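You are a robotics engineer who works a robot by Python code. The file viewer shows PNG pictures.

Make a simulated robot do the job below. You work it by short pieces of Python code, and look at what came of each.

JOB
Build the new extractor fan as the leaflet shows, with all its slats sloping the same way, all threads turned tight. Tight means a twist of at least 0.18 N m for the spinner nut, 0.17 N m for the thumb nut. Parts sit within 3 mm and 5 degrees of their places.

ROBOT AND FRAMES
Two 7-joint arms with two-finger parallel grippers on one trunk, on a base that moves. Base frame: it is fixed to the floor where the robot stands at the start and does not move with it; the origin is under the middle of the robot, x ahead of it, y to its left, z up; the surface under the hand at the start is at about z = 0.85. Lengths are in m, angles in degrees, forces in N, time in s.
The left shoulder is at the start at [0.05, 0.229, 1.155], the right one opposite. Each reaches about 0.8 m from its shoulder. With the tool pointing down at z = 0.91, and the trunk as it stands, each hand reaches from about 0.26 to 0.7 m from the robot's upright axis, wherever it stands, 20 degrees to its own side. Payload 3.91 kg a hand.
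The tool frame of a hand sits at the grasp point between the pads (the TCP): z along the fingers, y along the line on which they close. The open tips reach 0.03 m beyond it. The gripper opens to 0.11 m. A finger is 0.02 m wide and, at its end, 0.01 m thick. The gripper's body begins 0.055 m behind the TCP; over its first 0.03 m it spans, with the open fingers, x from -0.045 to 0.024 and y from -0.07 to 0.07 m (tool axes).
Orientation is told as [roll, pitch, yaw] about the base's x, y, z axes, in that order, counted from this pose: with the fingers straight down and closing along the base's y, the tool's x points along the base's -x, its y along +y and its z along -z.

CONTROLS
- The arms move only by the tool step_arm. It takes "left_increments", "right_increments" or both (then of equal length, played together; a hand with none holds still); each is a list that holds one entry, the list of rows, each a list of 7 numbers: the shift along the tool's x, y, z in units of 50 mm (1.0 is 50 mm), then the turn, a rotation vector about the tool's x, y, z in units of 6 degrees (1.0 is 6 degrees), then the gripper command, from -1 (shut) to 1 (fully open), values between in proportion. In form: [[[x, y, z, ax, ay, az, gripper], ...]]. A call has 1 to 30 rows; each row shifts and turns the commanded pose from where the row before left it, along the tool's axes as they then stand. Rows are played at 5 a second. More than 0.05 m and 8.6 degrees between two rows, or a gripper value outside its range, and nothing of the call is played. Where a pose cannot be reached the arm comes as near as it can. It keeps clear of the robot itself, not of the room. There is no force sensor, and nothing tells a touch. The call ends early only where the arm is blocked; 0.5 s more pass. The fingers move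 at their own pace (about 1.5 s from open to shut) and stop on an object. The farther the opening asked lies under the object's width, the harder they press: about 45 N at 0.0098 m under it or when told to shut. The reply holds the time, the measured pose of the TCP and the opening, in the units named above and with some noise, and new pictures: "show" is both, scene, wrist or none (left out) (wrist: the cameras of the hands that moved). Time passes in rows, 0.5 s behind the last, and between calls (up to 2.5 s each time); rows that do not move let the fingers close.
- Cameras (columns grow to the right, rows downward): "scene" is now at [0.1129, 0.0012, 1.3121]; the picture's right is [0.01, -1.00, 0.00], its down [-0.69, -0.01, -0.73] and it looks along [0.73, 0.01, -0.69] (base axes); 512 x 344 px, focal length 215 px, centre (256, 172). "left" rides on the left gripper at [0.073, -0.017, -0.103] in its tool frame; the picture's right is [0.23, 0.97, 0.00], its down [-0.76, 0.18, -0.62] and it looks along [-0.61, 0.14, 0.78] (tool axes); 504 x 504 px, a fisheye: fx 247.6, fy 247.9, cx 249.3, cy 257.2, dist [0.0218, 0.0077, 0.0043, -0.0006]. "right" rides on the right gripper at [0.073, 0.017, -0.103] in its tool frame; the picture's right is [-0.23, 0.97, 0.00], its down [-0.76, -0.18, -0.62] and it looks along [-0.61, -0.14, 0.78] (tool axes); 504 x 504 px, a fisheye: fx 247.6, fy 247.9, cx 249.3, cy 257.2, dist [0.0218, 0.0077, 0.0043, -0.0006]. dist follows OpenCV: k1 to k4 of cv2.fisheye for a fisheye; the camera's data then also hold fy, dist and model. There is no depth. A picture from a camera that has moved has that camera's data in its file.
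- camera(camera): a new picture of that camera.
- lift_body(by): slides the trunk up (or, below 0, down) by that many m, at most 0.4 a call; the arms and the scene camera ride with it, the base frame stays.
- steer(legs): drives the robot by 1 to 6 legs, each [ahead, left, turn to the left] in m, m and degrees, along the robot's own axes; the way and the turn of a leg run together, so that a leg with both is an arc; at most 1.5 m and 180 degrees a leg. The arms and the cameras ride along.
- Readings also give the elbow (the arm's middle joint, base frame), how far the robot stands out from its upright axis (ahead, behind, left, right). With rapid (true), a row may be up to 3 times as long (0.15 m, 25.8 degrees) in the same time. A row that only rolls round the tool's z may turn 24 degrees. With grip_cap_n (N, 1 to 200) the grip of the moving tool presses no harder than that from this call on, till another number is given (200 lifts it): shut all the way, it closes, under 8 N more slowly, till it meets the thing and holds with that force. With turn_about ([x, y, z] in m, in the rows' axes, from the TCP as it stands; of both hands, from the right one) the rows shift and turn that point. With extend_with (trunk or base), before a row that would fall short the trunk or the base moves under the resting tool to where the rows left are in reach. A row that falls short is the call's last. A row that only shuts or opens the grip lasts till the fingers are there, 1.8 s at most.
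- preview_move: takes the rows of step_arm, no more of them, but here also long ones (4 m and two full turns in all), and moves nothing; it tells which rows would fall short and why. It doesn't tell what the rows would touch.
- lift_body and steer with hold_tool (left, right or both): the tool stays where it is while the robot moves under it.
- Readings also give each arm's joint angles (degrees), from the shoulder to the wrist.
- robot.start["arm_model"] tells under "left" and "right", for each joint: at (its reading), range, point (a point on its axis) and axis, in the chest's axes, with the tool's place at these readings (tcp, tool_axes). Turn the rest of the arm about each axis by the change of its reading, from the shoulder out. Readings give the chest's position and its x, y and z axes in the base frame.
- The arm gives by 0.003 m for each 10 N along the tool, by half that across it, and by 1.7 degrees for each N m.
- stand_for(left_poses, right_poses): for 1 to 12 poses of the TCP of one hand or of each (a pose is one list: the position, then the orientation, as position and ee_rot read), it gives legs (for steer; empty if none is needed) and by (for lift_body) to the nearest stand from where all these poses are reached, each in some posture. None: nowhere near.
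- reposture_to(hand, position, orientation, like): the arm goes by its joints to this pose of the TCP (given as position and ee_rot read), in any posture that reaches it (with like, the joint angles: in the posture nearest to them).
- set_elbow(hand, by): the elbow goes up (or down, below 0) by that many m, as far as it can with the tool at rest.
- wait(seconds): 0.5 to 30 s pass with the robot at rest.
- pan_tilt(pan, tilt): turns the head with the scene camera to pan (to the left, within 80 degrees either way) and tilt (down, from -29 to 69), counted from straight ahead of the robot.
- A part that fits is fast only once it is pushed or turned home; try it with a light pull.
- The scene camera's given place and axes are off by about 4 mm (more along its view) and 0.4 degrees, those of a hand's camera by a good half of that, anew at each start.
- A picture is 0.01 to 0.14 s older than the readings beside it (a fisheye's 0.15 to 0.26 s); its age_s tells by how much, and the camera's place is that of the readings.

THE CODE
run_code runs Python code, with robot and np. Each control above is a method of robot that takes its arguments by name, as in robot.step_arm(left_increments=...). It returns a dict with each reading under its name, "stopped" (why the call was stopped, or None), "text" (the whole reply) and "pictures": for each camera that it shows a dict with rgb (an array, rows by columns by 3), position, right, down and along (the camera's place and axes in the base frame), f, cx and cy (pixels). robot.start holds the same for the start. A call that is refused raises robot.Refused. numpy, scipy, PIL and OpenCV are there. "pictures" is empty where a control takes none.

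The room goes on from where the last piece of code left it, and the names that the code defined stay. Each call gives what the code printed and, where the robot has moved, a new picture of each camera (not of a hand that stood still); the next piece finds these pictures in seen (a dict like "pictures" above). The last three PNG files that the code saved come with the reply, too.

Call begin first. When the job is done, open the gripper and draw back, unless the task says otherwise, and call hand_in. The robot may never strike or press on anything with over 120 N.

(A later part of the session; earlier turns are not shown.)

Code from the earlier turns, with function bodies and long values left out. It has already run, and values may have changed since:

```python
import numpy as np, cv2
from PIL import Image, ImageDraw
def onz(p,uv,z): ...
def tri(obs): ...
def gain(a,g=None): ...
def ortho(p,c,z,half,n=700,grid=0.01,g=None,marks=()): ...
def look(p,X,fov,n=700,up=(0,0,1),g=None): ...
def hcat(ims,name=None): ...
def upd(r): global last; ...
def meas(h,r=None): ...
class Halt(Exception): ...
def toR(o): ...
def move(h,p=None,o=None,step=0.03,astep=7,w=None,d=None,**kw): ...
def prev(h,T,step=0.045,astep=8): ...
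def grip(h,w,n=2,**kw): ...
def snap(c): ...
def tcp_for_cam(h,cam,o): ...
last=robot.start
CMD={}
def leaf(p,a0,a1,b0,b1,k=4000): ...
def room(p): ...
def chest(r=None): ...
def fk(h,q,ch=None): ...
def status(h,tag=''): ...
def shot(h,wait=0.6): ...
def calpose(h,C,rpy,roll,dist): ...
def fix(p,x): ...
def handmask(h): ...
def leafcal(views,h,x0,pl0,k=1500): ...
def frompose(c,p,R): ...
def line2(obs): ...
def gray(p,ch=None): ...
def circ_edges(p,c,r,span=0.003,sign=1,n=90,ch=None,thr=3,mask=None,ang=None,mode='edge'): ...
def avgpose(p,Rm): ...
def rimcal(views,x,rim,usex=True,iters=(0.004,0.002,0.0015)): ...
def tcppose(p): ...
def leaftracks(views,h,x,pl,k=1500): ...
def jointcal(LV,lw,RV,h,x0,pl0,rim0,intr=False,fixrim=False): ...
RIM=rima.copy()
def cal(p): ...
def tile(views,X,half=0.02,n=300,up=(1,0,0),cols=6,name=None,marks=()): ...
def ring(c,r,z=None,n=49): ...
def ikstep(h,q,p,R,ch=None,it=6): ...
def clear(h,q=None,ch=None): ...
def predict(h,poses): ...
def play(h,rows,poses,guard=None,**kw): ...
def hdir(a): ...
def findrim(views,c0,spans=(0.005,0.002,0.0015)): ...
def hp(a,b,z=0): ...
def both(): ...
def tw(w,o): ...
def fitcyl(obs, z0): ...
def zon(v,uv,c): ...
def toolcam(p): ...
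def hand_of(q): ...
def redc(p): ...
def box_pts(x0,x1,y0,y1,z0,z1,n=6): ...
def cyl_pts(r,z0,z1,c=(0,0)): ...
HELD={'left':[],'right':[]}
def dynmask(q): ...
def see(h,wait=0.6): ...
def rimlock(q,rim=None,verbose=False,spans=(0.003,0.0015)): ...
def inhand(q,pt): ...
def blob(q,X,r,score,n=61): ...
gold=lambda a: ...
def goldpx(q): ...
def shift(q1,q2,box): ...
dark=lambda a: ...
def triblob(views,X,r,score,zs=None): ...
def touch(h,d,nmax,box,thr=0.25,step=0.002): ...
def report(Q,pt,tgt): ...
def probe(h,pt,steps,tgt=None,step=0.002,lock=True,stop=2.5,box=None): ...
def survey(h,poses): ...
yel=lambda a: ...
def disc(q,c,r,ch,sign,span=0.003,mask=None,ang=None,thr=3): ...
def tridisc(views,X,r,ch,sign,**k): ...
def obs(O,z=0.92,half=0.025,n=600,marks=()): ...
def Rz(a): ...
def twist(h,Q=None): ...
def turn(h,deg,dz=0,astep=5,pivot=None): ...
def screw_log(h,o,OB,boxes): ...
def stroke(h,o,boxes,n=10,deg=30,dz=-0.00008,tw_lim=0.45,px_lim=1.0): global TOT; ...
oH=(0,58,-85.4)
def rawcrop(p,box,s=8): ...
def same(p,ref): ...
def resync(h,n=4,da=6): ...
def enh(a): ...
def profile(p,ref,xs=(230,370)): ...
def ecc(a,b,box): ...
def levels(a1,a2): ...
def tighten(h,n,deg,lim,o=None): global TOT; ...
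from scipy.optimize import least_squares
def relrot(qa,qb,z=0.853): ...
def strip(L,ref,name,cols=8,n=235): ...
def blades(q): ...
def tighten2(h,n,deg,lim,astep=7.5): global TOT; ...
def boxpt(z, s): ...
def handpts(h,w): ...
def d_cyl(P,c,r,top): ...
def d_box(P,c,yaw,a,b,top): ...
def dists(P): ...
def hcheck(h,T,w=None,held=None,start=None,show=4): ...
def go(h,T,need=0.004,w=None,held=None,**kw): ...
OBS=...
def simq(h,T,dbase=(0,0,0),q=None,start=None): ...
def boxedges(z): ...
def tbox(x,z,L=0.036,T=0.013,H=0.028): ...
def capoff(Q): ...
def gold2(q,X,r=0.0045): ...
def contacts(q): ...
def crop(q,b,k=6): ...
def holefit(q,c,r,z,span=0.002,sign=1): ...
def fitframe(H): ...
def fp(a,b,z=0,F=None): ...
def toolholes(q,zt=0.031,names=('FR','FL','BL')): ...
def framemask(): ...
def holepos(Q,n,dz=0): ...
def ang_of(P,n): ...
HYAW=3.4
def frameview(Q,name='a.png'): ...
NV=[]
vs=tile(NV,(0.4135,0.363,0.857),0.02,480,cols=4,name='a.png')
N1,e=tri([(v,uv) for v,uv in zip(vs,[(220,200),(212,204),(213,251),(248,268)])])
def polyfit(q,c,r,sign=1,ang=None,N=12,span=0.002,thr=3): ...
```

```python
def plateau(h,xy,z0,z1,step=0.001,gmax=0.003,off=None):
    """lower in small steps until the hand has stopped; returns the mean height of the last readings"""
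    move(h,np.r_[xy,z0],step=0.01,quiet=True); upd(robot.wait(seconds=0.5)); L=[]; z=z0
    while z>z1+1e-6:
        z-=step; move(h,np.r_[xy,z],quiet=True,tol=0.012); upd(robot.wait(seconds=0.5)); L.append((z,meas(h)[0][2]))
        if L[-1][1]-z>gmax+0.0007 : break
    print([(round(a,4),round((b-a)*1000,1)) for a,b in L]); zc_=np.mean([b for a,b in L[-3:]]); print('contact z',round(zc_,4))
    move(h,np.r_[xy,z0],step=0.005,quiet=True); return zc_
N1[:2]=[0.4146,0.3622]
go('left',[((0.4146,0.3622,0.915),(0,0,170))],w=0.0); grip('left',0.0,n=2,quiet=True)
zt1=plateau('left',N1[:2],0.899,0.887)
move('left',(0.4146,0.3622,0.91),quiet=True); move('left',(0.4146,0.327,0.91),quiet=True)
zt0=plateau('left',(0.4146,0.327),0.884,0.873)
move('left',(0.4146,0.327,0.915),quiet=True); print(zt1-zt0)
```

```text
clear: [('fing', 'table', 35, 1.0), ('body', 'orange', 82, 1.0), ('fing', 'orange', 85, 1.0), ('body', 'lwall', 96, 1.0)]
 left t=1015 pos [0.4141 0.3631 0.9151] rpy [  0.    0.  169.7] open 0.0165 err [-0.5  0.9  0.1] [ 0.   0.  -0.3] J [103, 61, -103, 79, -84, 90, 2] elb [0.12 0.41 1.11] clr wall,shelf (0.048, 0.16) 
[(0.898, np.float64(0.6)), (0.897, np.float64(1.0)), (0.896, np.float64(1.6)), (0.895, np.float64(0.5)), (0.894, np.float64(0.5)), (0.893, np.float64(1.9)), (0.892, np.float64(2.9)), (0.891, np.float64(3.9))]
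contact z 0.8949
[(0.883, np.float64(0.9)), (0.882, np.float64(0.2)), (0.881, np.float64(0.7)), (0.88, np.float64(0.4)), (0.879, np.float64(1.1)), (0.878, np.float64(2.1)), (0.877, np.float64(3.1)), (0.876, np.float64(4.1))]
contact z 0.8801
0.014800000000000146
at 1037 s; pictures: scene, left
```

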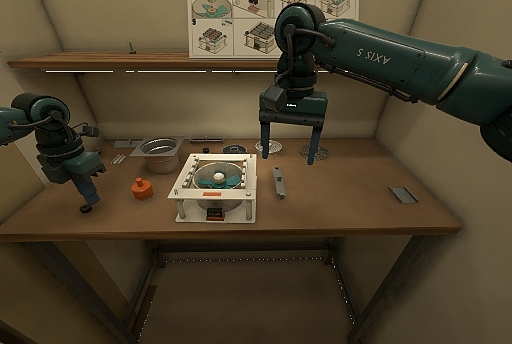

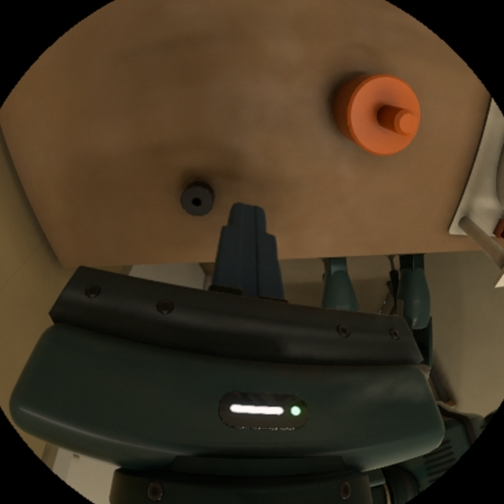

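```python
grip('left',0.04,n=3,quiet=True)
go('left',[((0.4146,0.3622,0.915),(0,0,165.4))],quiet=True); Q=see('left')
c,r_=disc(Q,np.r_[N1[:2],0.865],0.0032,None,1,span=0.002); p,R=hand_of(Q); print(c,r_,p)
tgt=CMD['left'][0][:2]+(c[:2]-p[:2]); print(tgt)
move('left',np.r_[tgt,0.8875],step=0.007); Q=see('left')
t=toolcam(Q); c2,r2=disc(t,(0,0,0.023),0.0032,None,1,span=0.002); print('hole in tool',c2,r2)
Image.fromarray(Q['rgb']).crop((150,130,350,330)).resize((800,800),Image.BICUBIC).save('a.png'); print(oH)
```

```text
clear: [('fing', 'table', 35, 0.2), ('fing', 'orange', 53, 0.2), ('body', 'orange', 77, 0.2), ('body', 'drain', 92, 0.2)]
[0.414 0.362 0.865] 0.003258002926821554 [0.4141 0.3628 0.9156]
[0.4145 0.3614]
 left t=1041 pos [0.4133 0.3623 0.8872] rpy [ -0.1  -0.1 165.4] open 0.0399 err [-1.2  0.9 -0.3] [ 0.1  0.1 -0. ] J [99, 62, -102, 79, -85, 87, -2] elb [0.12 0.41 1.09] clr wall,shelf (0.047, 0.169) 
hole in tool [0.0004 0.0003 0.023 ] 0.0033212048679775404
(0, 58, -85.4)
at 1041 s; pictures: scene, left, a.png
```

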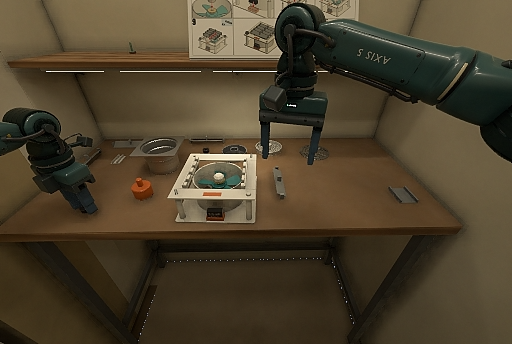

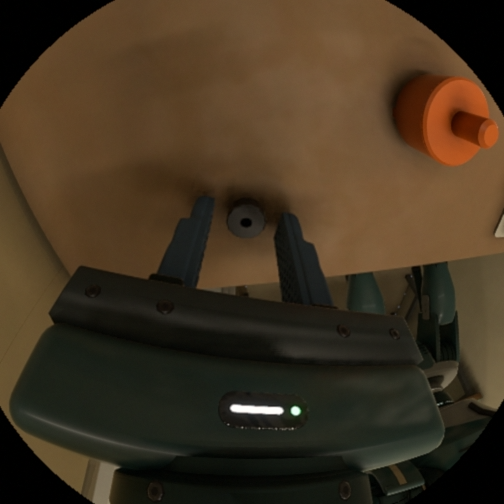

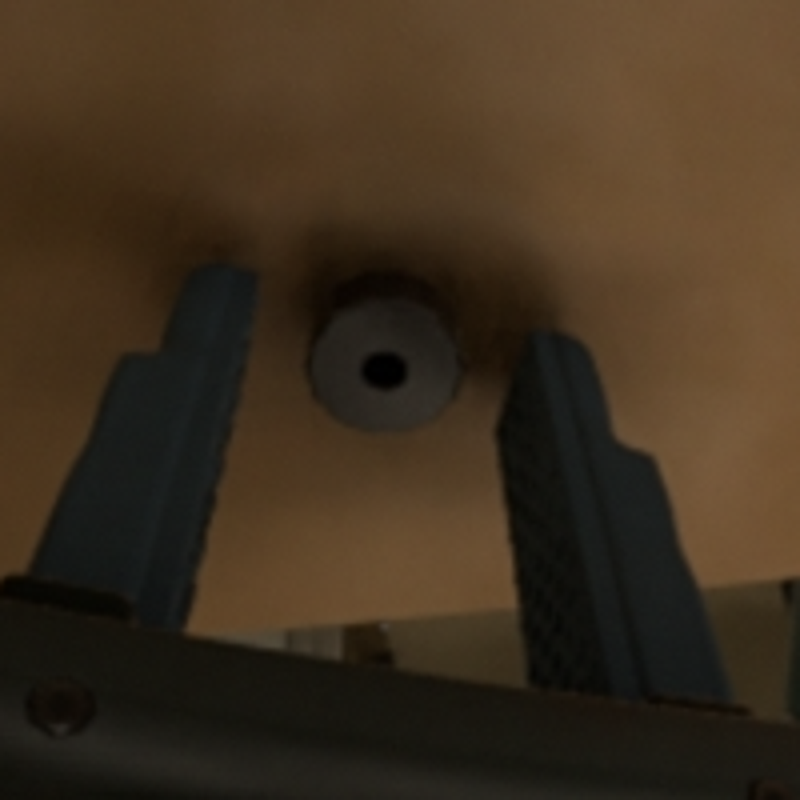

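```python
grip('left',0.0,n=3,grip_cap_n=30)
Q=see('left'); print(disc(toolcam(Q),(0,0,0.023),0.0032,None,1,span=0.002))
move('left',d=(0,0,0.03),step=0.008)
Q=see('left'); c2,r2=disc(toolcam(Q),(0,0,0.023),0.0032,None,1,span=0.002); print(c2,r2)
npt=np.array([c2[0],c2[1],0.023]); nbot=npt+[0,0,0.015]
S=snap('scene'); p,R=hand_of(Q)
a=Image.fromarray(gain(Q['rgb'][130:330,150:350])).resize((700,700),Image.BICUBIC)
hcat([a,look(S,p+[0,0,-0.03],8,700)],'a.png')
# holder poses, simulated
for az,tl in [(60,45),(45,45),(90,45)]:
    o=(0,-tl,az); tip=hp(0.0,-0.083,0.9295); P=tip-0.03*toR(o)[:,2]
    print(az,tl,P,toR(o)[:,2]); simq('right',[(P+[0,-0.02,0.05],o),(P,o)],dbase=(0,0,0))
for az,tl in [(-86.6,45),(-120,45)]:
    o=(0,tl,az); tip=hp(0.0,-0.083,0.9295); P=tip-0.03*toR(o)[:,2]
    print(az,tl,P,toR(o)[:,2]); simq('right',[(P+[0,-0.02,0.05],o),(P,o)],dbase=(0,0,0))
```

```text
left t=1043 pos [0.4147 0.3613 0.888 ] rpy [ -0.2   0.  165.4] open 0.0224 err [ 0.2 -0.1  0.5] [ 0.2 -0.1 -0. ] J [99, 62, -102, 79, -85, 87, -2] elb [0.12 0.41 1.09] clr wall,shelf (0.047, 0.169) 
(array([0.0002, 0.0002, 0.023 ]), np.float64(0.0033796984893805534))
 left t=1045 pos [0.4141 0.3616 0.9179] rpy [ -0.2   0.  165.4] open 0.0224 err [-0.4  0.2  0.4] [ 0.2 -0.1 -0. ] J [102, 61, -100, 79, -85, 91, -2] elb [0.12 0.41 1.1 ] clr wall,shelf (0.047, 0.162) 
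[0.0002 0.0002 0.023 ] 0.003421876888474489
60 45 [ 0.4915 -0.0611  0.9507] [ 0.3536  0.6124 -0.7071]
  sim [  86.   31.  -82.   95. -100.   52. -170.] minclr [0.039 0.187] miss 0.0
45 45 [ 0.4871 -0.0578  0.9507] [ 0.5     0.5    -0.7071]
  sim [  91.   30.  -88.  100. -115.   54. -142.] minclr [0.044 0.188] miss 0.0
90 45 [ 0.5021 -0.064   0.9507] [ 0.      0.7071 -0.7071]
  sim [  69.   19.  -50.   74.  -91.   80. -172.] minclr [0.06  0.117] miss 0.0
-86.6 45 [ 0.5034 -0.0639  0.9507] [-0.0419  0.7059 -0.7071]
  sim [ 87.  25. -81.  71. -63.  65. -49.] minclr [0.071 0.104] miss 0.0
-120 45 [ 0.4915 -0.0611  0.9507] [ 0.3536  0.6124 -0.7071]
  sim [ 93.  32. -91.  95. -95.  46.  11.] minclr [0.036 0.154] miss 0.0
at 1045 s; pictures: scene, left, a.png
```

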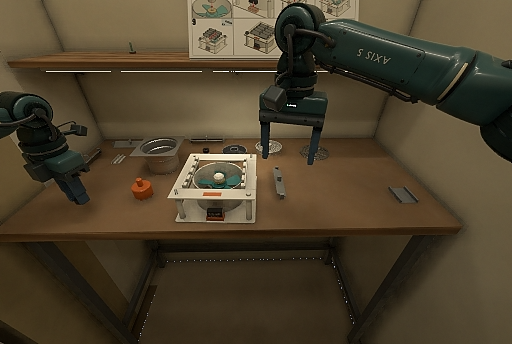

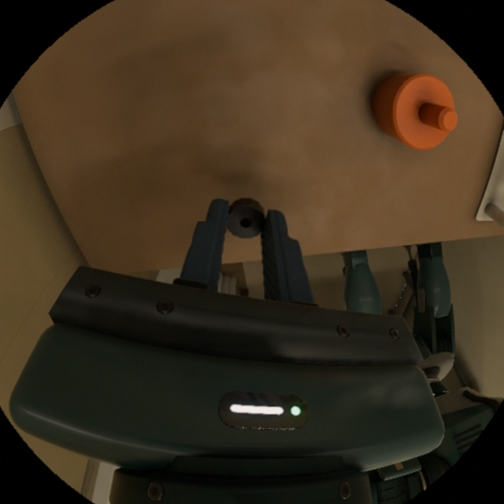

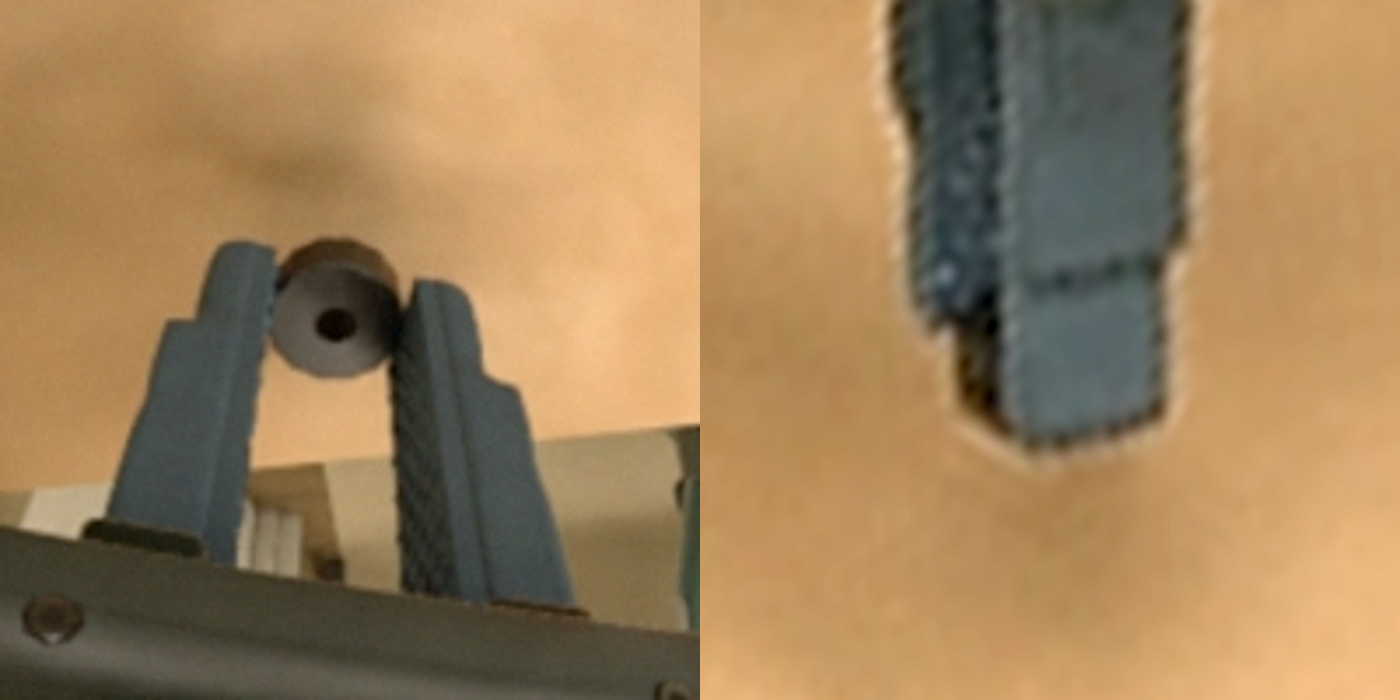

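```python
HELD['left']=[cyl_pts(0.0125,0.022,0.039)]
NUT=cyl_pts(0.012,0.023,0.038)
go('left',[((0.414,0.35,1.0),(0,0,165.4)),((0.40,0.16,1.02),(0,0,200))],held=NUT,wreal=0.023)
r=upd(robot.steer(legs=[[0.0,0.045,0]])); both()
for tl in (58,45):
    o=(0,tl,HYAW-90); P=hp(-0.079,-0.05,0.9295)-toR(o)@np.array([-0.008,0,0.028])
    print(tl,P); simq('right',[(P+[0,-0.03,0.06],o),(P,o)])
    hcheck('right',[(P+[0,-0.03,0.06],o),(P+[0,0,0.02],o)],w=0.0,show=5)
for yw in (290,200,100,0,-30): simq('left',[(hp(-0.08,0.08,0.975),(0,0,200)),(hp(-0.08,0.08,0.975),(0,0,(200+yw)/2)),(hp(-0.08,0.08,0.975),(0,0,yw))])
```

```text
clear: [('held', 'table', 37, 0.03), ('held', 'frameon', 45, 1.0), ('fing', 'table', 45, 0.03), ('held', 'postFL', 49, 1.0)]
 left t=1048 pos [0.4006 0.1601 1.0199] rpy [  -0.2   -0.1 -160.2] open 0.0224 err [ 0.6  0.1 -0.1] [ 0.2  0.2 -0.2] J [113, 44, -96, 92, -73, 99, 64] elb [0.18 0.35 1.16] clr wall,shelf (0.108, 0.194) 
 left t=1049 pos [0.3971 0.2044 1.02  ] rpy [  -0.2   -0.1 -160.3] open 0.0224 err [0. 0. 0.] [0. 0. 0.] J [113, 44, -96, 92, -73, 99, 64] elb [0.17 0.4  1.16] clr wall,shelf (0.062, 0.193) 
 right t=1049 pos [ 0.4387 -0.0777  1.0403] rpy [ -0.1   0.2 -10. ] open 0.0797 err [0. 0. 0.] [0. 0. 0.] J [107, 18, -86, 76, -76, 103, -106] elb [ 0.3  -0.34  1.16] clr wall,shelf (0.164, 0.179) 
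base [-0.0647, -0.0544, 4.4] chest [-0.0619, -0.0524, 1.067] [0.571, 0.295, 0.497, 0.369] {} None
58 [ 0.4225 -0.034   0.9511]
  sim [ 80.  40. -79.  97. -59.  49. -47.] minclr [0.038 0.147] miss 0.0
  clear: [('fing', 'frameon', 6, 1.0), ('fing', 'postFR', 16, 1.0), ('fing', 'duct', 27, 1.0), ('body', 'frameon', 50, 1.0), ('body', 'postFR', 56, 1.0)]
45 [ 0.4221 -0.0286  0.955 ]
  sim [ 88.  36. -83.  95. -67.  57. -36.] minclr [0.059 0.156] miss 0.0
  clear: [('fing', 'frameon', 6, 1.0), ('fing', 'postFR', 19, 1.0), ('fing', 'duct', 27, 1.0), ('body', 'frameon', 57, 1.0), ('body', 'postFR', 62, 1.0)]
  sim [ 113.   31. -105.   91.  -70.   88.  162.] minclr [0.071 0.18 ] miss 0.0
  sim [108.  32. -97.  91. -75.  92.  74.] minclr [0.071 0.18 ] miss 0.0
  sim [103.  32. -91.  91. -79.  96. -25.] minclr [0.071 0.179] miss 0.0
  sim [ 100.   32.  -86.   91.  -81.   99. -125.] minclr [0.071 0.179] miss 0.0
  sim [  99.   32.  -85.   91.  -82.  100. -155.] minclr [0.071 0.179] miss 0.0
at 1049 s; pictures: scene, right, left
```

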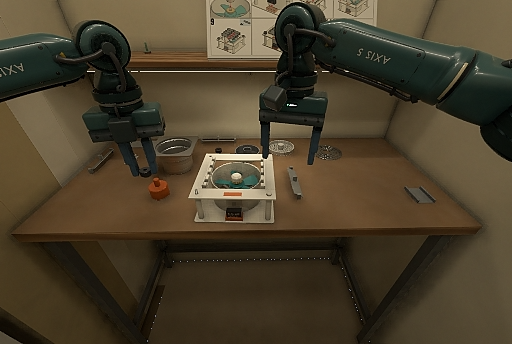

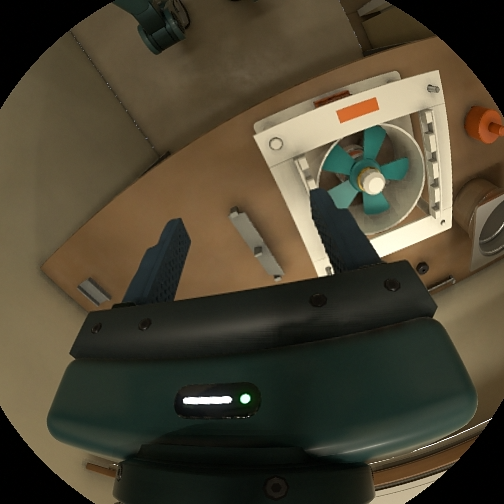

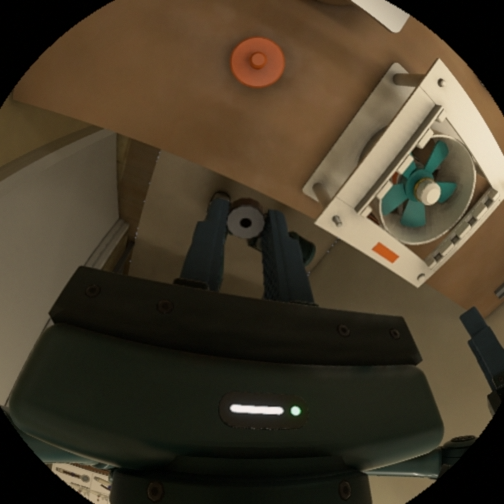

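```python
oS=(0,50,HYAW-90); PS=hp(-0.079,-0.05,0.9295)-toR(oS)@np.array([-0.008,0,0.028])
go('right',[(PS+[0,-0.03,0.07],(0,20,-50)),(PS+[0,-0.02,0.05],oS)],w=0.0)
go('right',[(PS+[0,0,0.02],oS)],step=0.012)
Q=see('right'); Image.fromarray(Q['rgb']).resize((1008,1008),Image.BICUBIC).save('a.png')
hcat([ortho(Q,RIM,0.9295,0.11,800,grid=0,marks=[hp(a,b)[:2] for a in(-.08,.08) for b in(-.08,.08)]+[hp(a,b)[:2] for a in(-.095,.095) for b in(-.095,.095)]),ortho(see('left'),RIM,0.9295,0.11,800,grid=0,marks=[hp(a,b)[:2] for a in(-.08,.08) for b in(-.08,.08)]+[hp(a,b)[:2] for a in(-.095,.095) for b in(-.095,.095)])],'b.png')
```

```text
clear: [('fing', 'postFR', 35, 1.0), ('fing', 'frameon', 36, 1.0), ('fing', 'duct', 59, 1.0), ('body', 'frameon', 89, 1.0)]
 right t=1053 pos [ 0.4211 -0.05    1.0028] rpy [ -0.2  49.9 -86.7] open 0.0 err [-1.2  0.8 -0.8] [-0.1  0.1  0.1] J [90, 40, -78, 96, -60, 60, -38] elb [ 0.27 -0.44  1.07] clr wall,shelf (0.057, 0.187) 
  clear: [('fing', 'frameon', 6, 1.0), ('fing', 'postFR', 18, 1.0), ('fing', 'duct', 27, 1.0), ('body', 'frameon', 54, 1.0)]
 right t=1054 pos [ 0.4211 -0.0313  0.9738] rpy [ -0.2  49.9 -86.6] open 0.0 err [-1.2 -0.5  0.2] [-0.1  0.1  0.2] J [87, 37, -80, 96, -63, 56, -38] elb [ 0.27 -0.43  1.05] clr wall,shelf (0.068, 0.189)
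at 1055 s; pictures: scene, right, a.png, b.png
```

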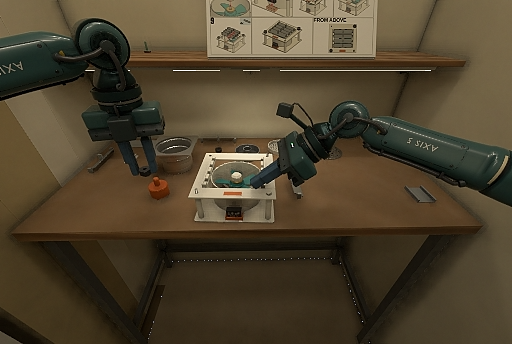

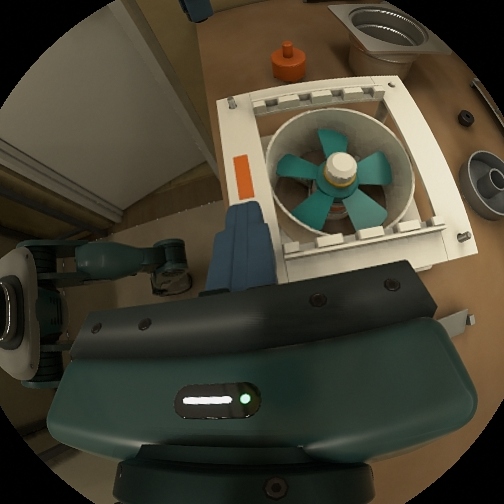

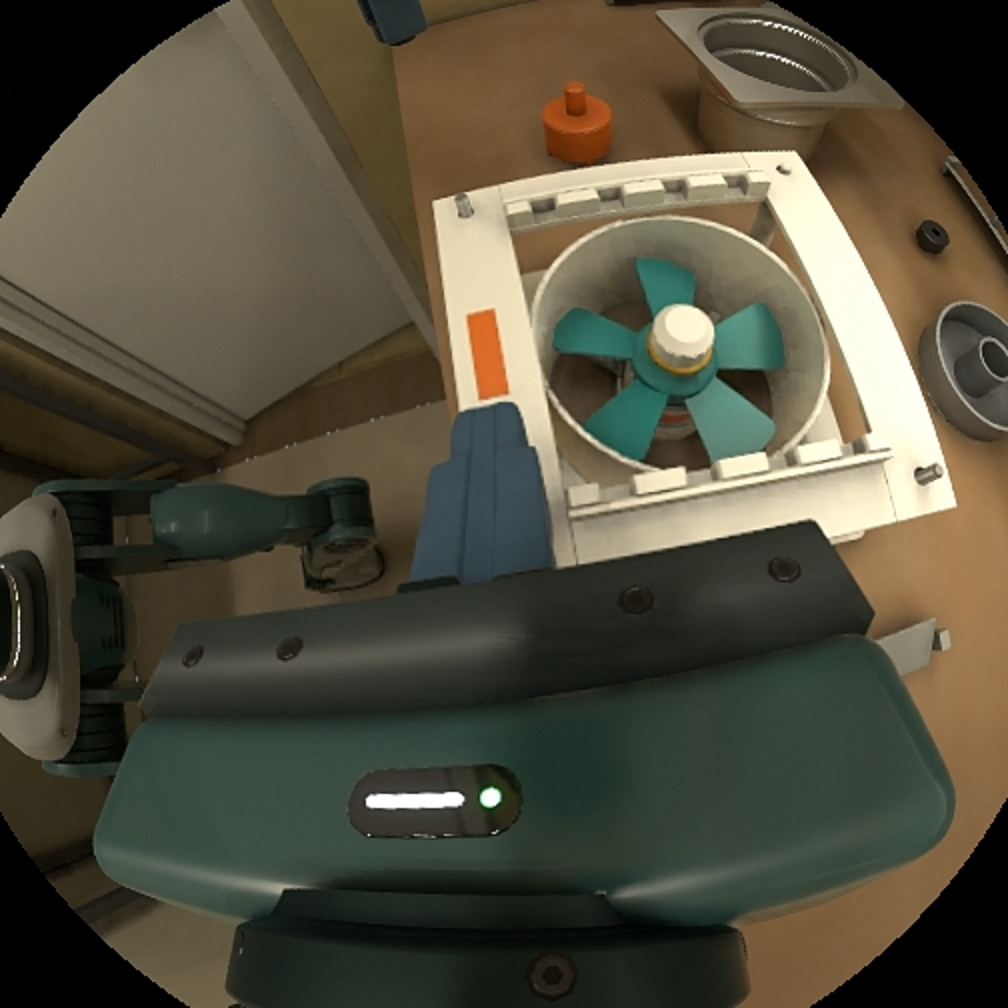

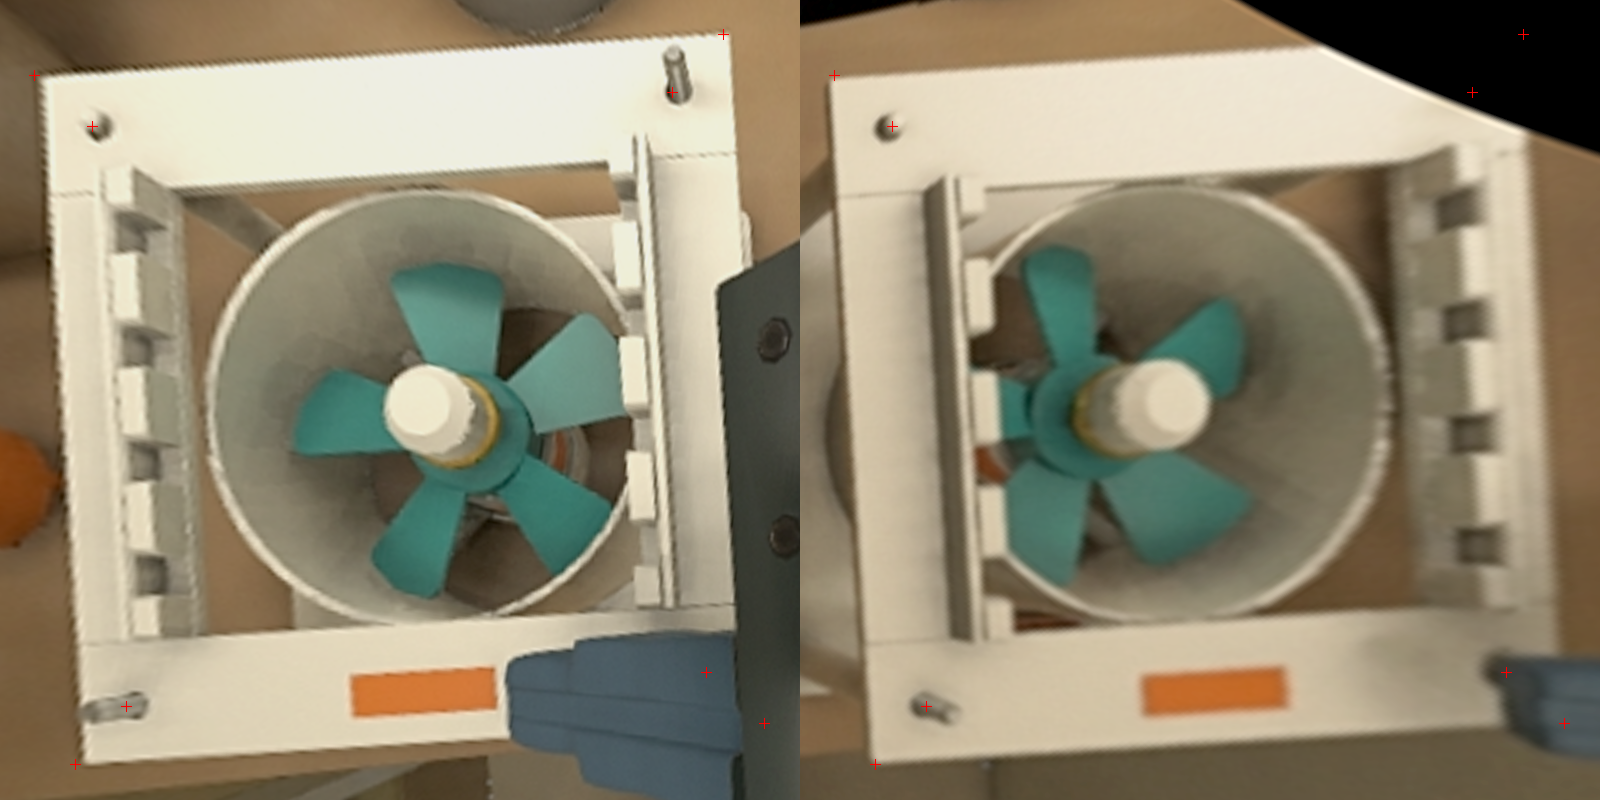

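```python
move('right',PS+[0,0,0.005],step=0.005,quiet=True)
for i in range(9):
    move('right',d=(0,0,-0.0015),quiet=True,tol=0.012); upd(robot.wait(seconds=0.5)); g=(meas('right')[0]-CMD['right'][0])*1000; print(CMD['right'][0][2].round(4),g.round(1),last['right_ee_rot'])
    if g[2]>3.8: break
R0pic=see('right')
SFL=hp(-0.08,0.08,0.9295)
OBS_keep=dict(OBS)
go('left',[(SFL+[0,0,0.075],(0,0,240)),(SFL+[0,0,0.07],(0,0,288))],held=NUT,wreal=0.023)
Q=see('left')
Image.fromarray(Q['rgb']).resize((1008,1008),Image.BICUBIC).save('a.png')
tile([Q,see('right')],SFL+[0,0,0.008],0.025,600,name='b.png',up=(0,0,1),marks=[ring(SFL,0.00375),SFL+[0,0,0.0115]]);
```

```text
0.9571 [-1.4 -0.   0.6] [-0.2, 49.9, -86.7]
0.9556 [-1.3  0.9 -0.5] [-0.2, 49.9, -86.7]
0.9541 [-2.   0.5  0.3] [0.0, 50.1, -86.5]
0.9526 [-2.1  0.3  1.7] [0.0, 50.1, -86.6]
0.9511 [-2.   0.2  3.1] [0.2, 50.3, -86.5]
0.9496 [-2.   0.2  4.6] [0.2, 50.5, -86.3]
  clear: [('held', 'postFL', 20, 1.0), ('held', 'frameon', 20, 1.0), ('fing', 'postFL', 28, 1.0), ('fing', 'frameon', 28, 1.0)]
 left t=1065 pos [0.4123 0.1162 0.9999] rpy [  0.3   0.1 -71.9] open 0.0224 err [-0.3  1.   0.4] [ 0.2 -0.3  0.1] J [115, 31, -103, 89, -69, 90, 160] elb [0.21 0.34 1.18] clr wall,shelf (0.124, 0.184)
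at 1066 s; pictures: scene, right, left, a.png, b.png
```

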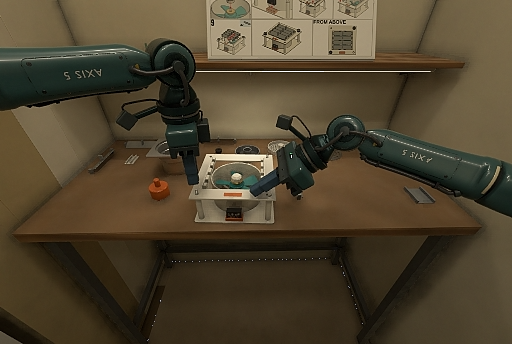

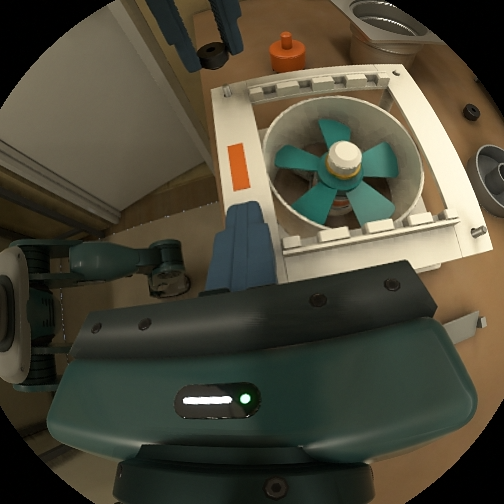

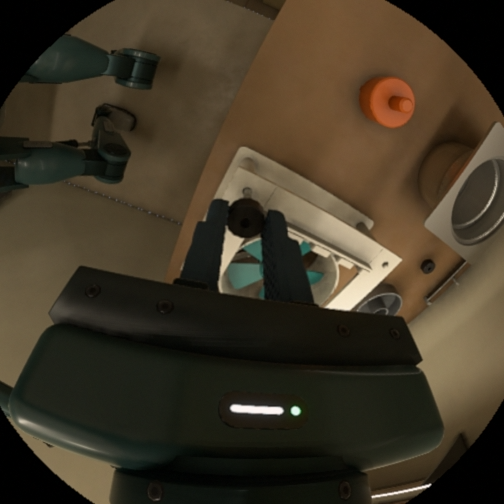

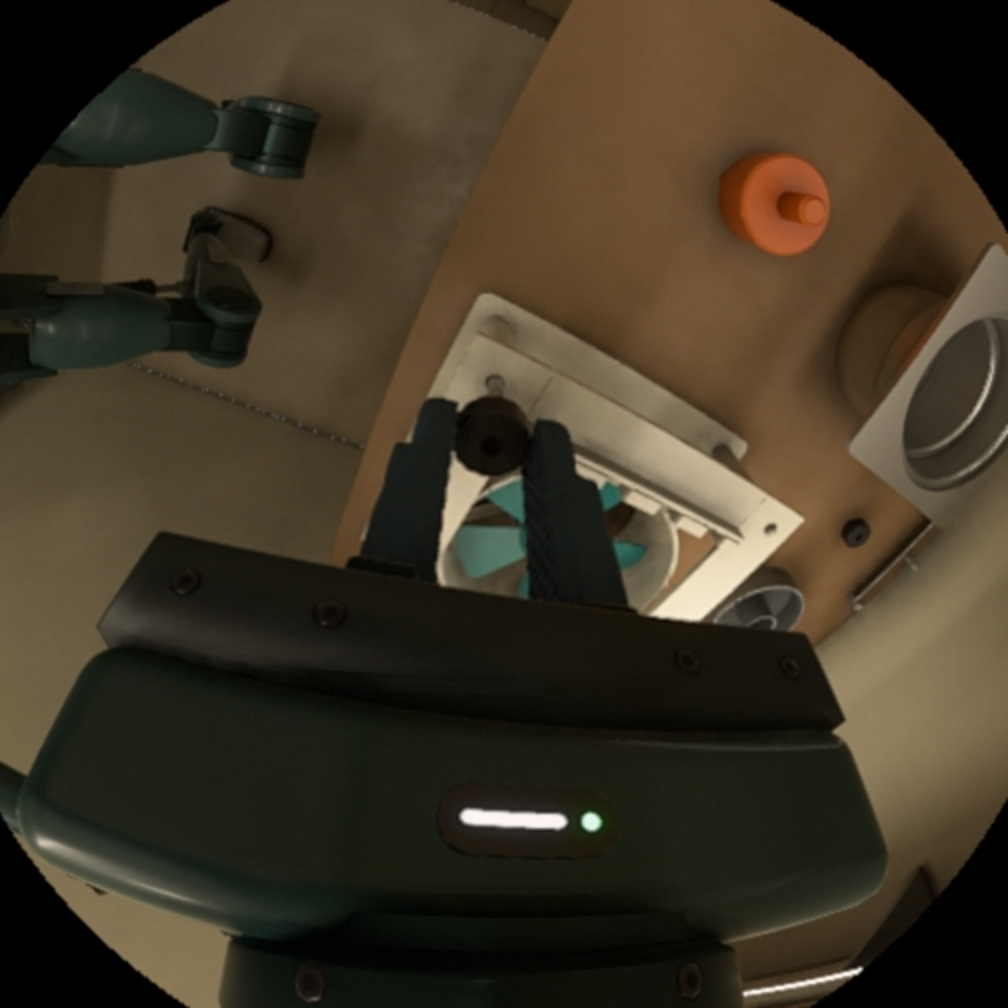

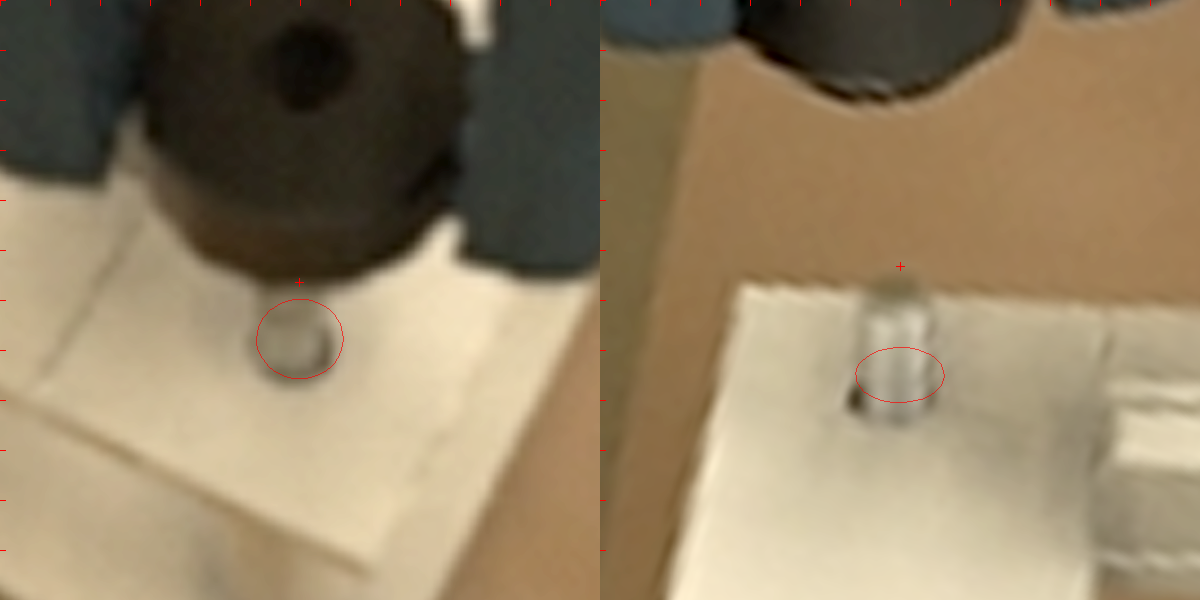

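```python
SVs=[]
for yw in (288,200,110,20):
    P=SFL+[0,0,0.062]-0.016*toR((0,0,yw))[:,0]
    go('left',[(P,(0,0,yw))],held=NUT,wreal=0.023,quiet=True); SVs.append(see('left'))
vs=tile(SVs,SFL+[0,0,0.006],0.012,480,cols=4,name='a.png',up=(0,0,1),marks=[ring(SFL,0.00375),SFL+[0,0,0.0115]])
```

```text
clear: [('held', 'postFL', 11, 1.0), ('held', 'frameon', 12, 1.0), ('fing', 'postFL', 20, 1.0), ('fing', 'frameon', 20, 1.0)]
  clear: [('held', 'postFL', 12, 0.03), ('held', 'frameon', 13, 0.03), ('fing', 'postFL', 20, 0.7), ('fing', 'frameon', 21, 0.03)]
  clear: [('held', 'postFL', 12, 0.03), ('held', 'frameon', 13, 0.03), ('fing', 'postFL', 20, 0.27), ('fing', 'frameon', 21, 0.03)]
  clear: [('held', 'postFL', 12, 0.03), ('held', 'frameon', 13, 0.03), ('fing', 'postFL', 20, 0.27), ('fing', 'frameon', 21, 0.03)]
at 1078 s; pictures: scene, left, a.png
```

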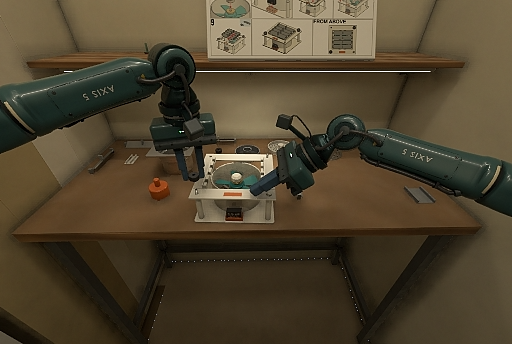

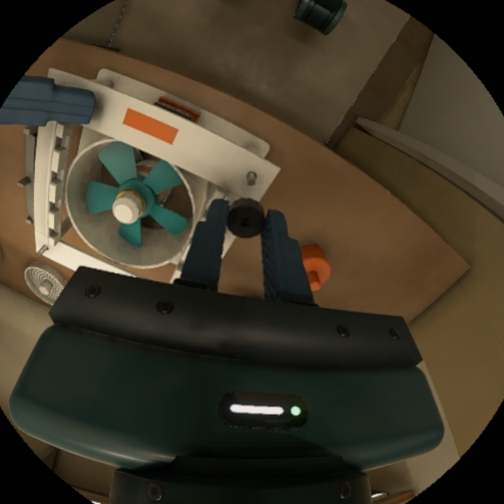

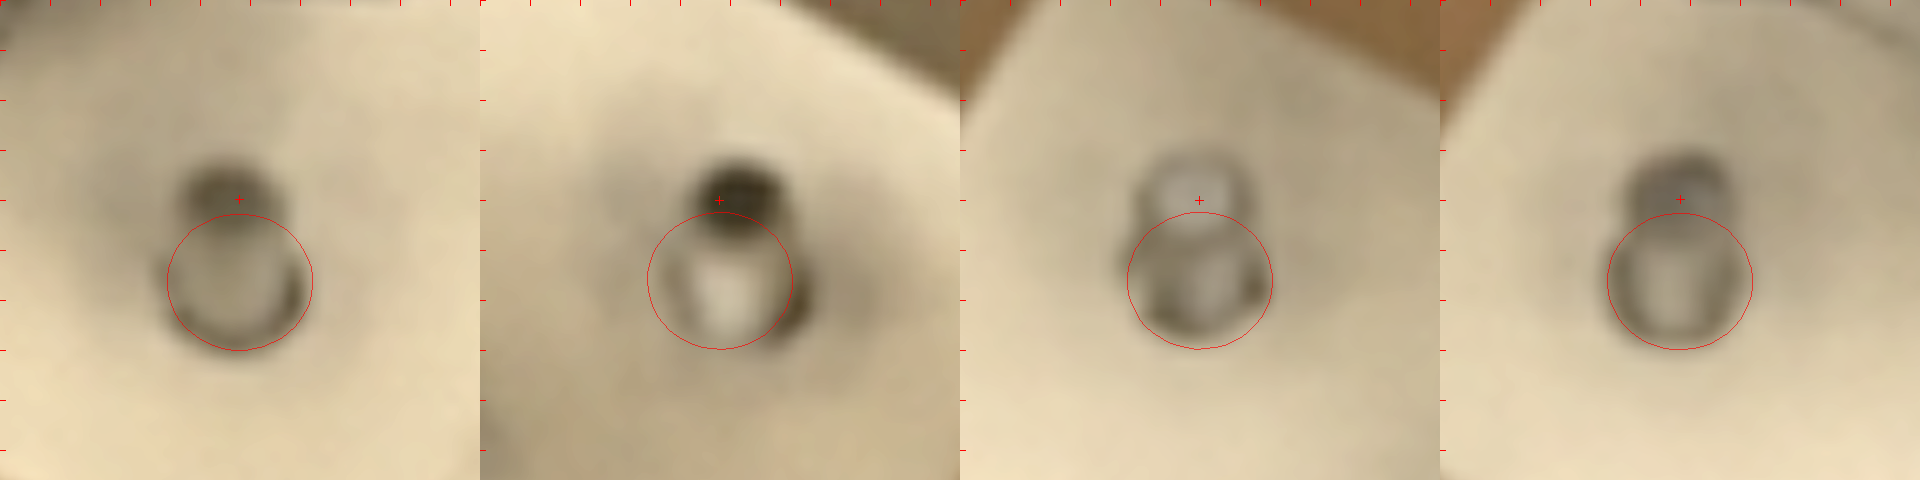

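```python
STIP,e=tri([(v,uv) for v,uv in zip(vs,[(231,200),(261,199),(233,193),(242,195)])]); print(STIP,e,SFL)
def rimmask(q):
    m=dynmask(q); a=np.linspace(0,2*np.pi,360,endpoint=False)
    P=np.r_[RIM[:2],RIM[2]]+RIM[3]*np.stack([np.cos(a),np.sin(a),0*a],-1); C=q['position']; keep=np.ones(len(a),bool)
    for z,la,lb in ((0.926,0.060,0.060),(0.9295,0.060,0.060),(0.9395,0.2,0.060)):
        X=P+(C-P)*((z-P[:,2])/(C[2]-P[:,2]))[:,None]; d=X[:,:2]-RIM[:2]
        keep&=(np.abs(d@hdir(HYAW)[:2])<la)&(np.abs(d@hdir(HYAW+90)[:2])<lb)
    return m,np.degrees(a[keep])
def rimlock(q,rim=None,verbose=False,spans=(0.003,0.0015)):
    rim=RIM if rim is None else rim
    q=dict(q); m,ang=rimmask(q); p0=q['position']
    for span in spans:
        e=circ_edges(q,rim[:3],rim[3],span,1,mask=m,thr=6,ang=ang[::2])
        if len(e)<8: print('rimlock: few',len(e)); return q
        s=least_squares(lambda z:np.r_[(np.linalg.norm(onz(q,e,rim[2]-z[2])[:,:2]+z[:2]-rim[:2],axis=1)-rim[3])*1000,(z+q['position']-p0)*np.array([100,100,1000])],np.zeros(3),loss='soft_l1',f_scale=0.2,x_scale=1e-3)
        q['position']=q['position']+s.x
    if verbose: print('rimlock shift mm',np.round((q['position']-p0)*1000,2),'n',len(e),'med',np.median(np.abs(s.fun)).round(2))
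    return q
for q in SVs: rimlock(q,verbose=True)
oN=(0,0,288)
for yw in (110,200): move('left',SFL+[0,0,0.062],(0,0,yw),quiet=True)
move('left',SFL+[0,0,0.056]-0.014*toR(oN)[:,0],oN); Qs=see('left')
vs2=tile([Qs],STIP,0.012,480,name='a.png',up=(0,0,1),marks=[STIP,ring(STIP,0.003)])
```

```text
[0.4124 0.1155 0.9415] [8.29, 13.85, 8.45, 9.2] [0.4126 0.1152 0.9295]
rimlock shift mm [ 0.1  -0.62  0.02] n 27 med 0.11
rimlock shift mm [ 0.47 -0.36  1.16] n 138 med 0.11
rimlock shift mm [ 0.71 -0.06  1.54] n 72 med 0.1
rimlock shift mm [-0.95 -0.48  2.45] n 112 med 0.11
 left t=1088 pos [0.4169 0.1024 0.9854] rpy [  0.3   0.  -72.1] open 0.0226 err [-0.   0.5 -0.1] [ 0.1 -0.3 -0.1] J [114, 28, -104, 88, -69, 88, 160] elb [0.22 0.33 1.18] clr wall,shelf (0.134, 0.178)
at 1088 s; pictures: scene, left, a.png
```

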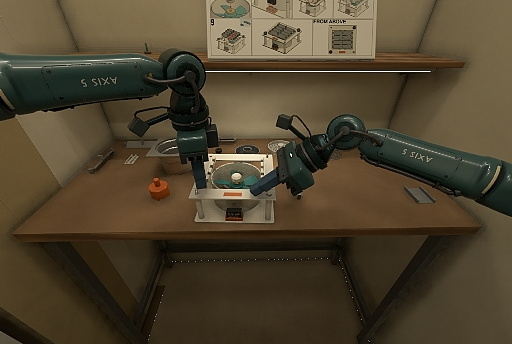

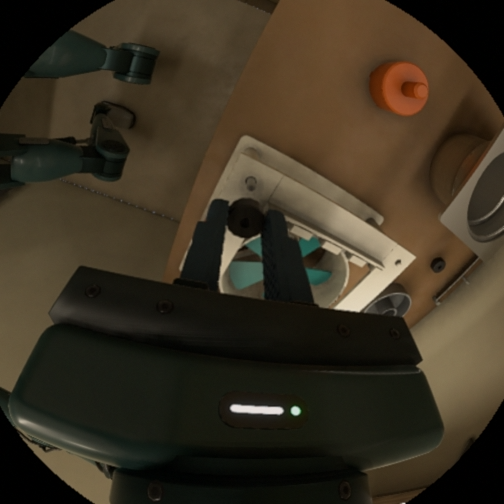

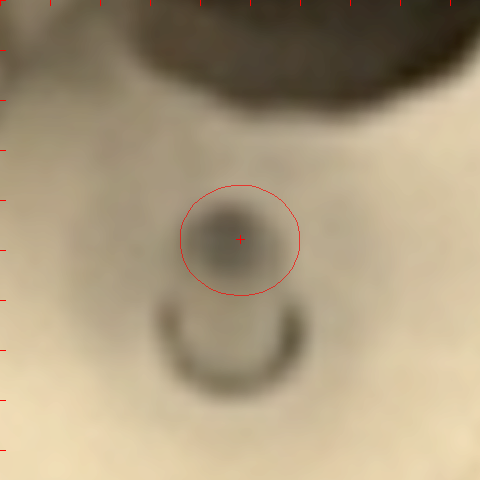

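```python
st=onz(vs2[0],(231,242),0.9413); e=inhand(Qs,nbot); print(st,e)
move('left',d=np.r_[st[:2]-e[:2],0],step=0.007)
def nutprobe(h,o,steps,pt,stop=2.0):
    for dz in steps:
        move(h,d=(0,0,dz),step=0.002,quiet=True,tol=0.012); Q=see(h); p,R=hand_of(Q); g=(p-CMD[h][0])*1000
        c,r=disc(toolcam(Q),pt,0.0032,None,1,span=0.0015,thr=0.5)
        print('cmd %.4f'%CMD[h][0][2],'give',g.round(1),'nut bottom z %.4f'%(p[2]-pt[2]-0.015),'tw',twist(h,Q).round(2),'hole',(c[:2]*1000).round(1),last[h+'_opening'])
        if g[2]>stop: break
    return Q,see(o)
Q,O=nutprobe('left','right',[-0.003,-0.002,-0.002,-0.002,-0.002,-0.002,-0.0015,-0.0015],npt)
tile([Q,O],SFL+[0,0,0.012],0.028,700,name='a.png',up=(0,0,1));
```

```text
[0.4128 0.1158 0.9413] [0.4169 0.1027 0.9479]
 left t=1089 pos [0.4119 0.1157 0.9854] rpy [  0.1   0.  -72.2] open 0.0226 err [-1.   0.7 -0.1] [ 0.  -0.1 -0.2] J [114, 31, -104, 90, -70, 89, 160] elb [0.22 0.34 1.18] clr wall,shelf (0.122, 0.181) 
cmd 0.9825 give [-1.5  1.5  1.8] nut bottom z 0.9463 tw [ 0.02 -0.17 -0.16] hole [-0.3 -0.3] 0.0226
cmd 0.9805 give [-0.3  1.9  0.8] nut bottom z 0.9433 tw [ 0.04 -0.12 -0.11] hole [-0.1 -0.3] 0.0226
cmd 0.9785 give [-1.   1.7  0.6] nut bottom z 0.9411 tw [ 0.05 -0.15 -0.16] hole [0.  0.1] 0.0226
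cmd 0.9765 give [-2.4  0.9 -0. ] nut bottom z 0.9385 tw [ 0.05 -0.18 -0.17] hole [-0.1 -0.2] 0.0226
cmd 0.9745 give [-0.9  0.8  0.9] nut bottom z 0.9374 tw [ 0.01 -0.22 -0.17] hole [-0.   0.1] 0.0226
cmd 0.9725 give [-0.4 -0.3  1. ] nut bottom z 0.9355 tw [ 0.06 -0.25 -0.16] hole [-0.1  0.2] 0.0226
cmd 0.9710 give [-0.6  0.6  0.5] nut bottom z 0.9335 tw [ 0.02 -0.31 -0.25] hole [0.  0.1] 0.0226
cmd 0.9695 give [-1.6 -0.1  0.4] nut bottom z 0.9319 tw [ 0.06 -0.28 -0.23] hole [-0.1  0. ] 0.0226
at 1099 s; pictures: scene, left, a.png
```

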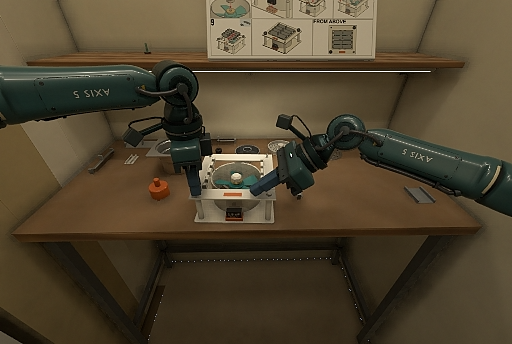

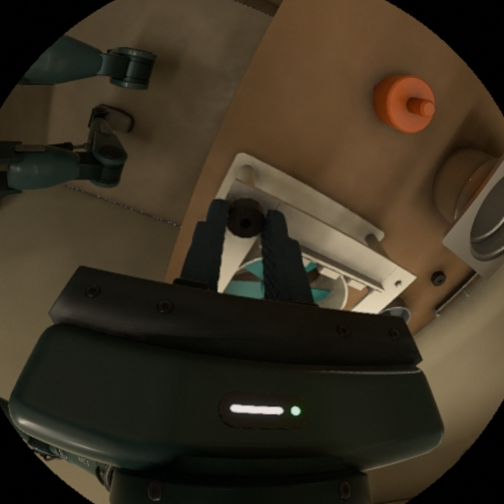

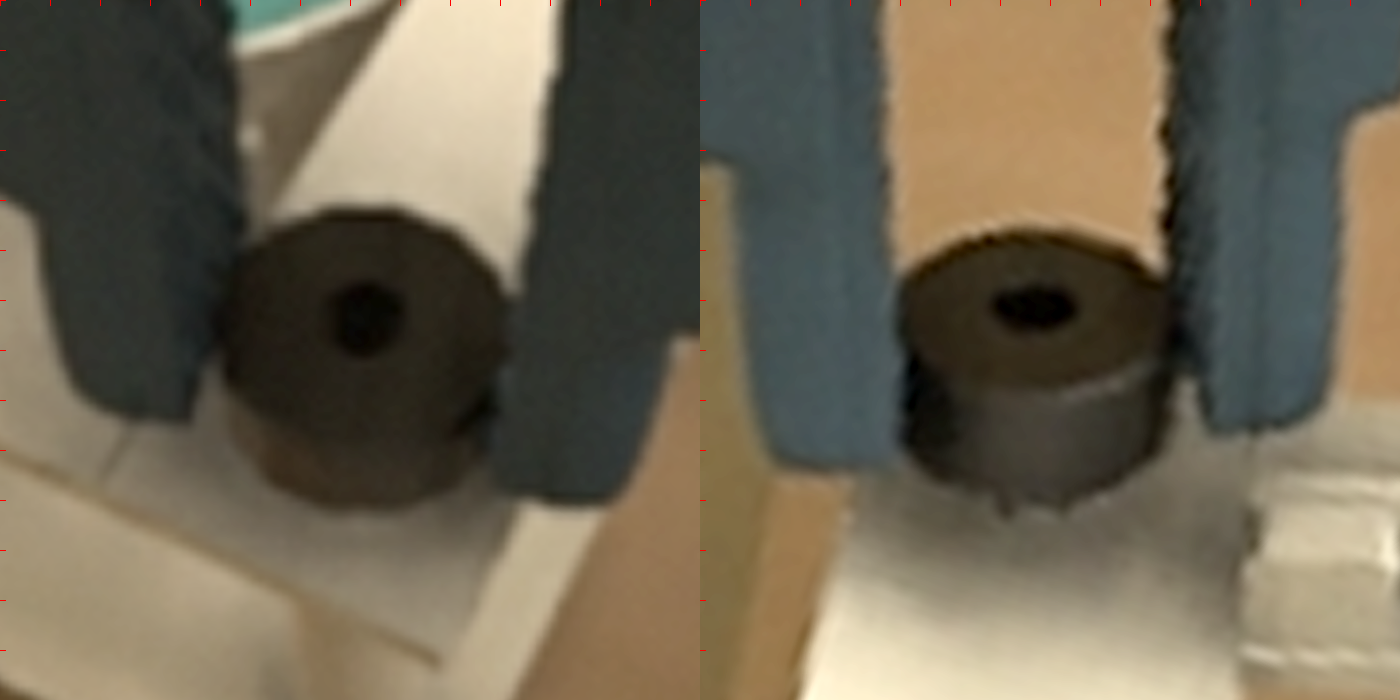

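```python
Q,O=nutprobe('left','right',[-0.001]*6,npt,stop=2.6)
tile([Q,O],SFL+[0,0,0.012],0.028,700,name='a.png',up=(0,0,1));
```

```text
cmd 0.9685 give [-1.5 -0.1  1.4] nut bottom z 0.9319 tw [ 0.06 -0.28 -0.22] hole [-0.2 -0.1] 0.0226
cmd 0.9675 give [-1.6 -0.1  2.4] nut bottom z 0.9319 tw [ 0.06 -0.29 -0.22] hole [-0.1  0.1] 0.0226
cmd 0.9665 give [-1.5 -0.1  3.4] nut bottom z 0.9319 tw [ 0.02 -0.12 -0.17] hole [-0.1  0. ] 0.0226
at 1102 s; pictures: scene, a.png
```

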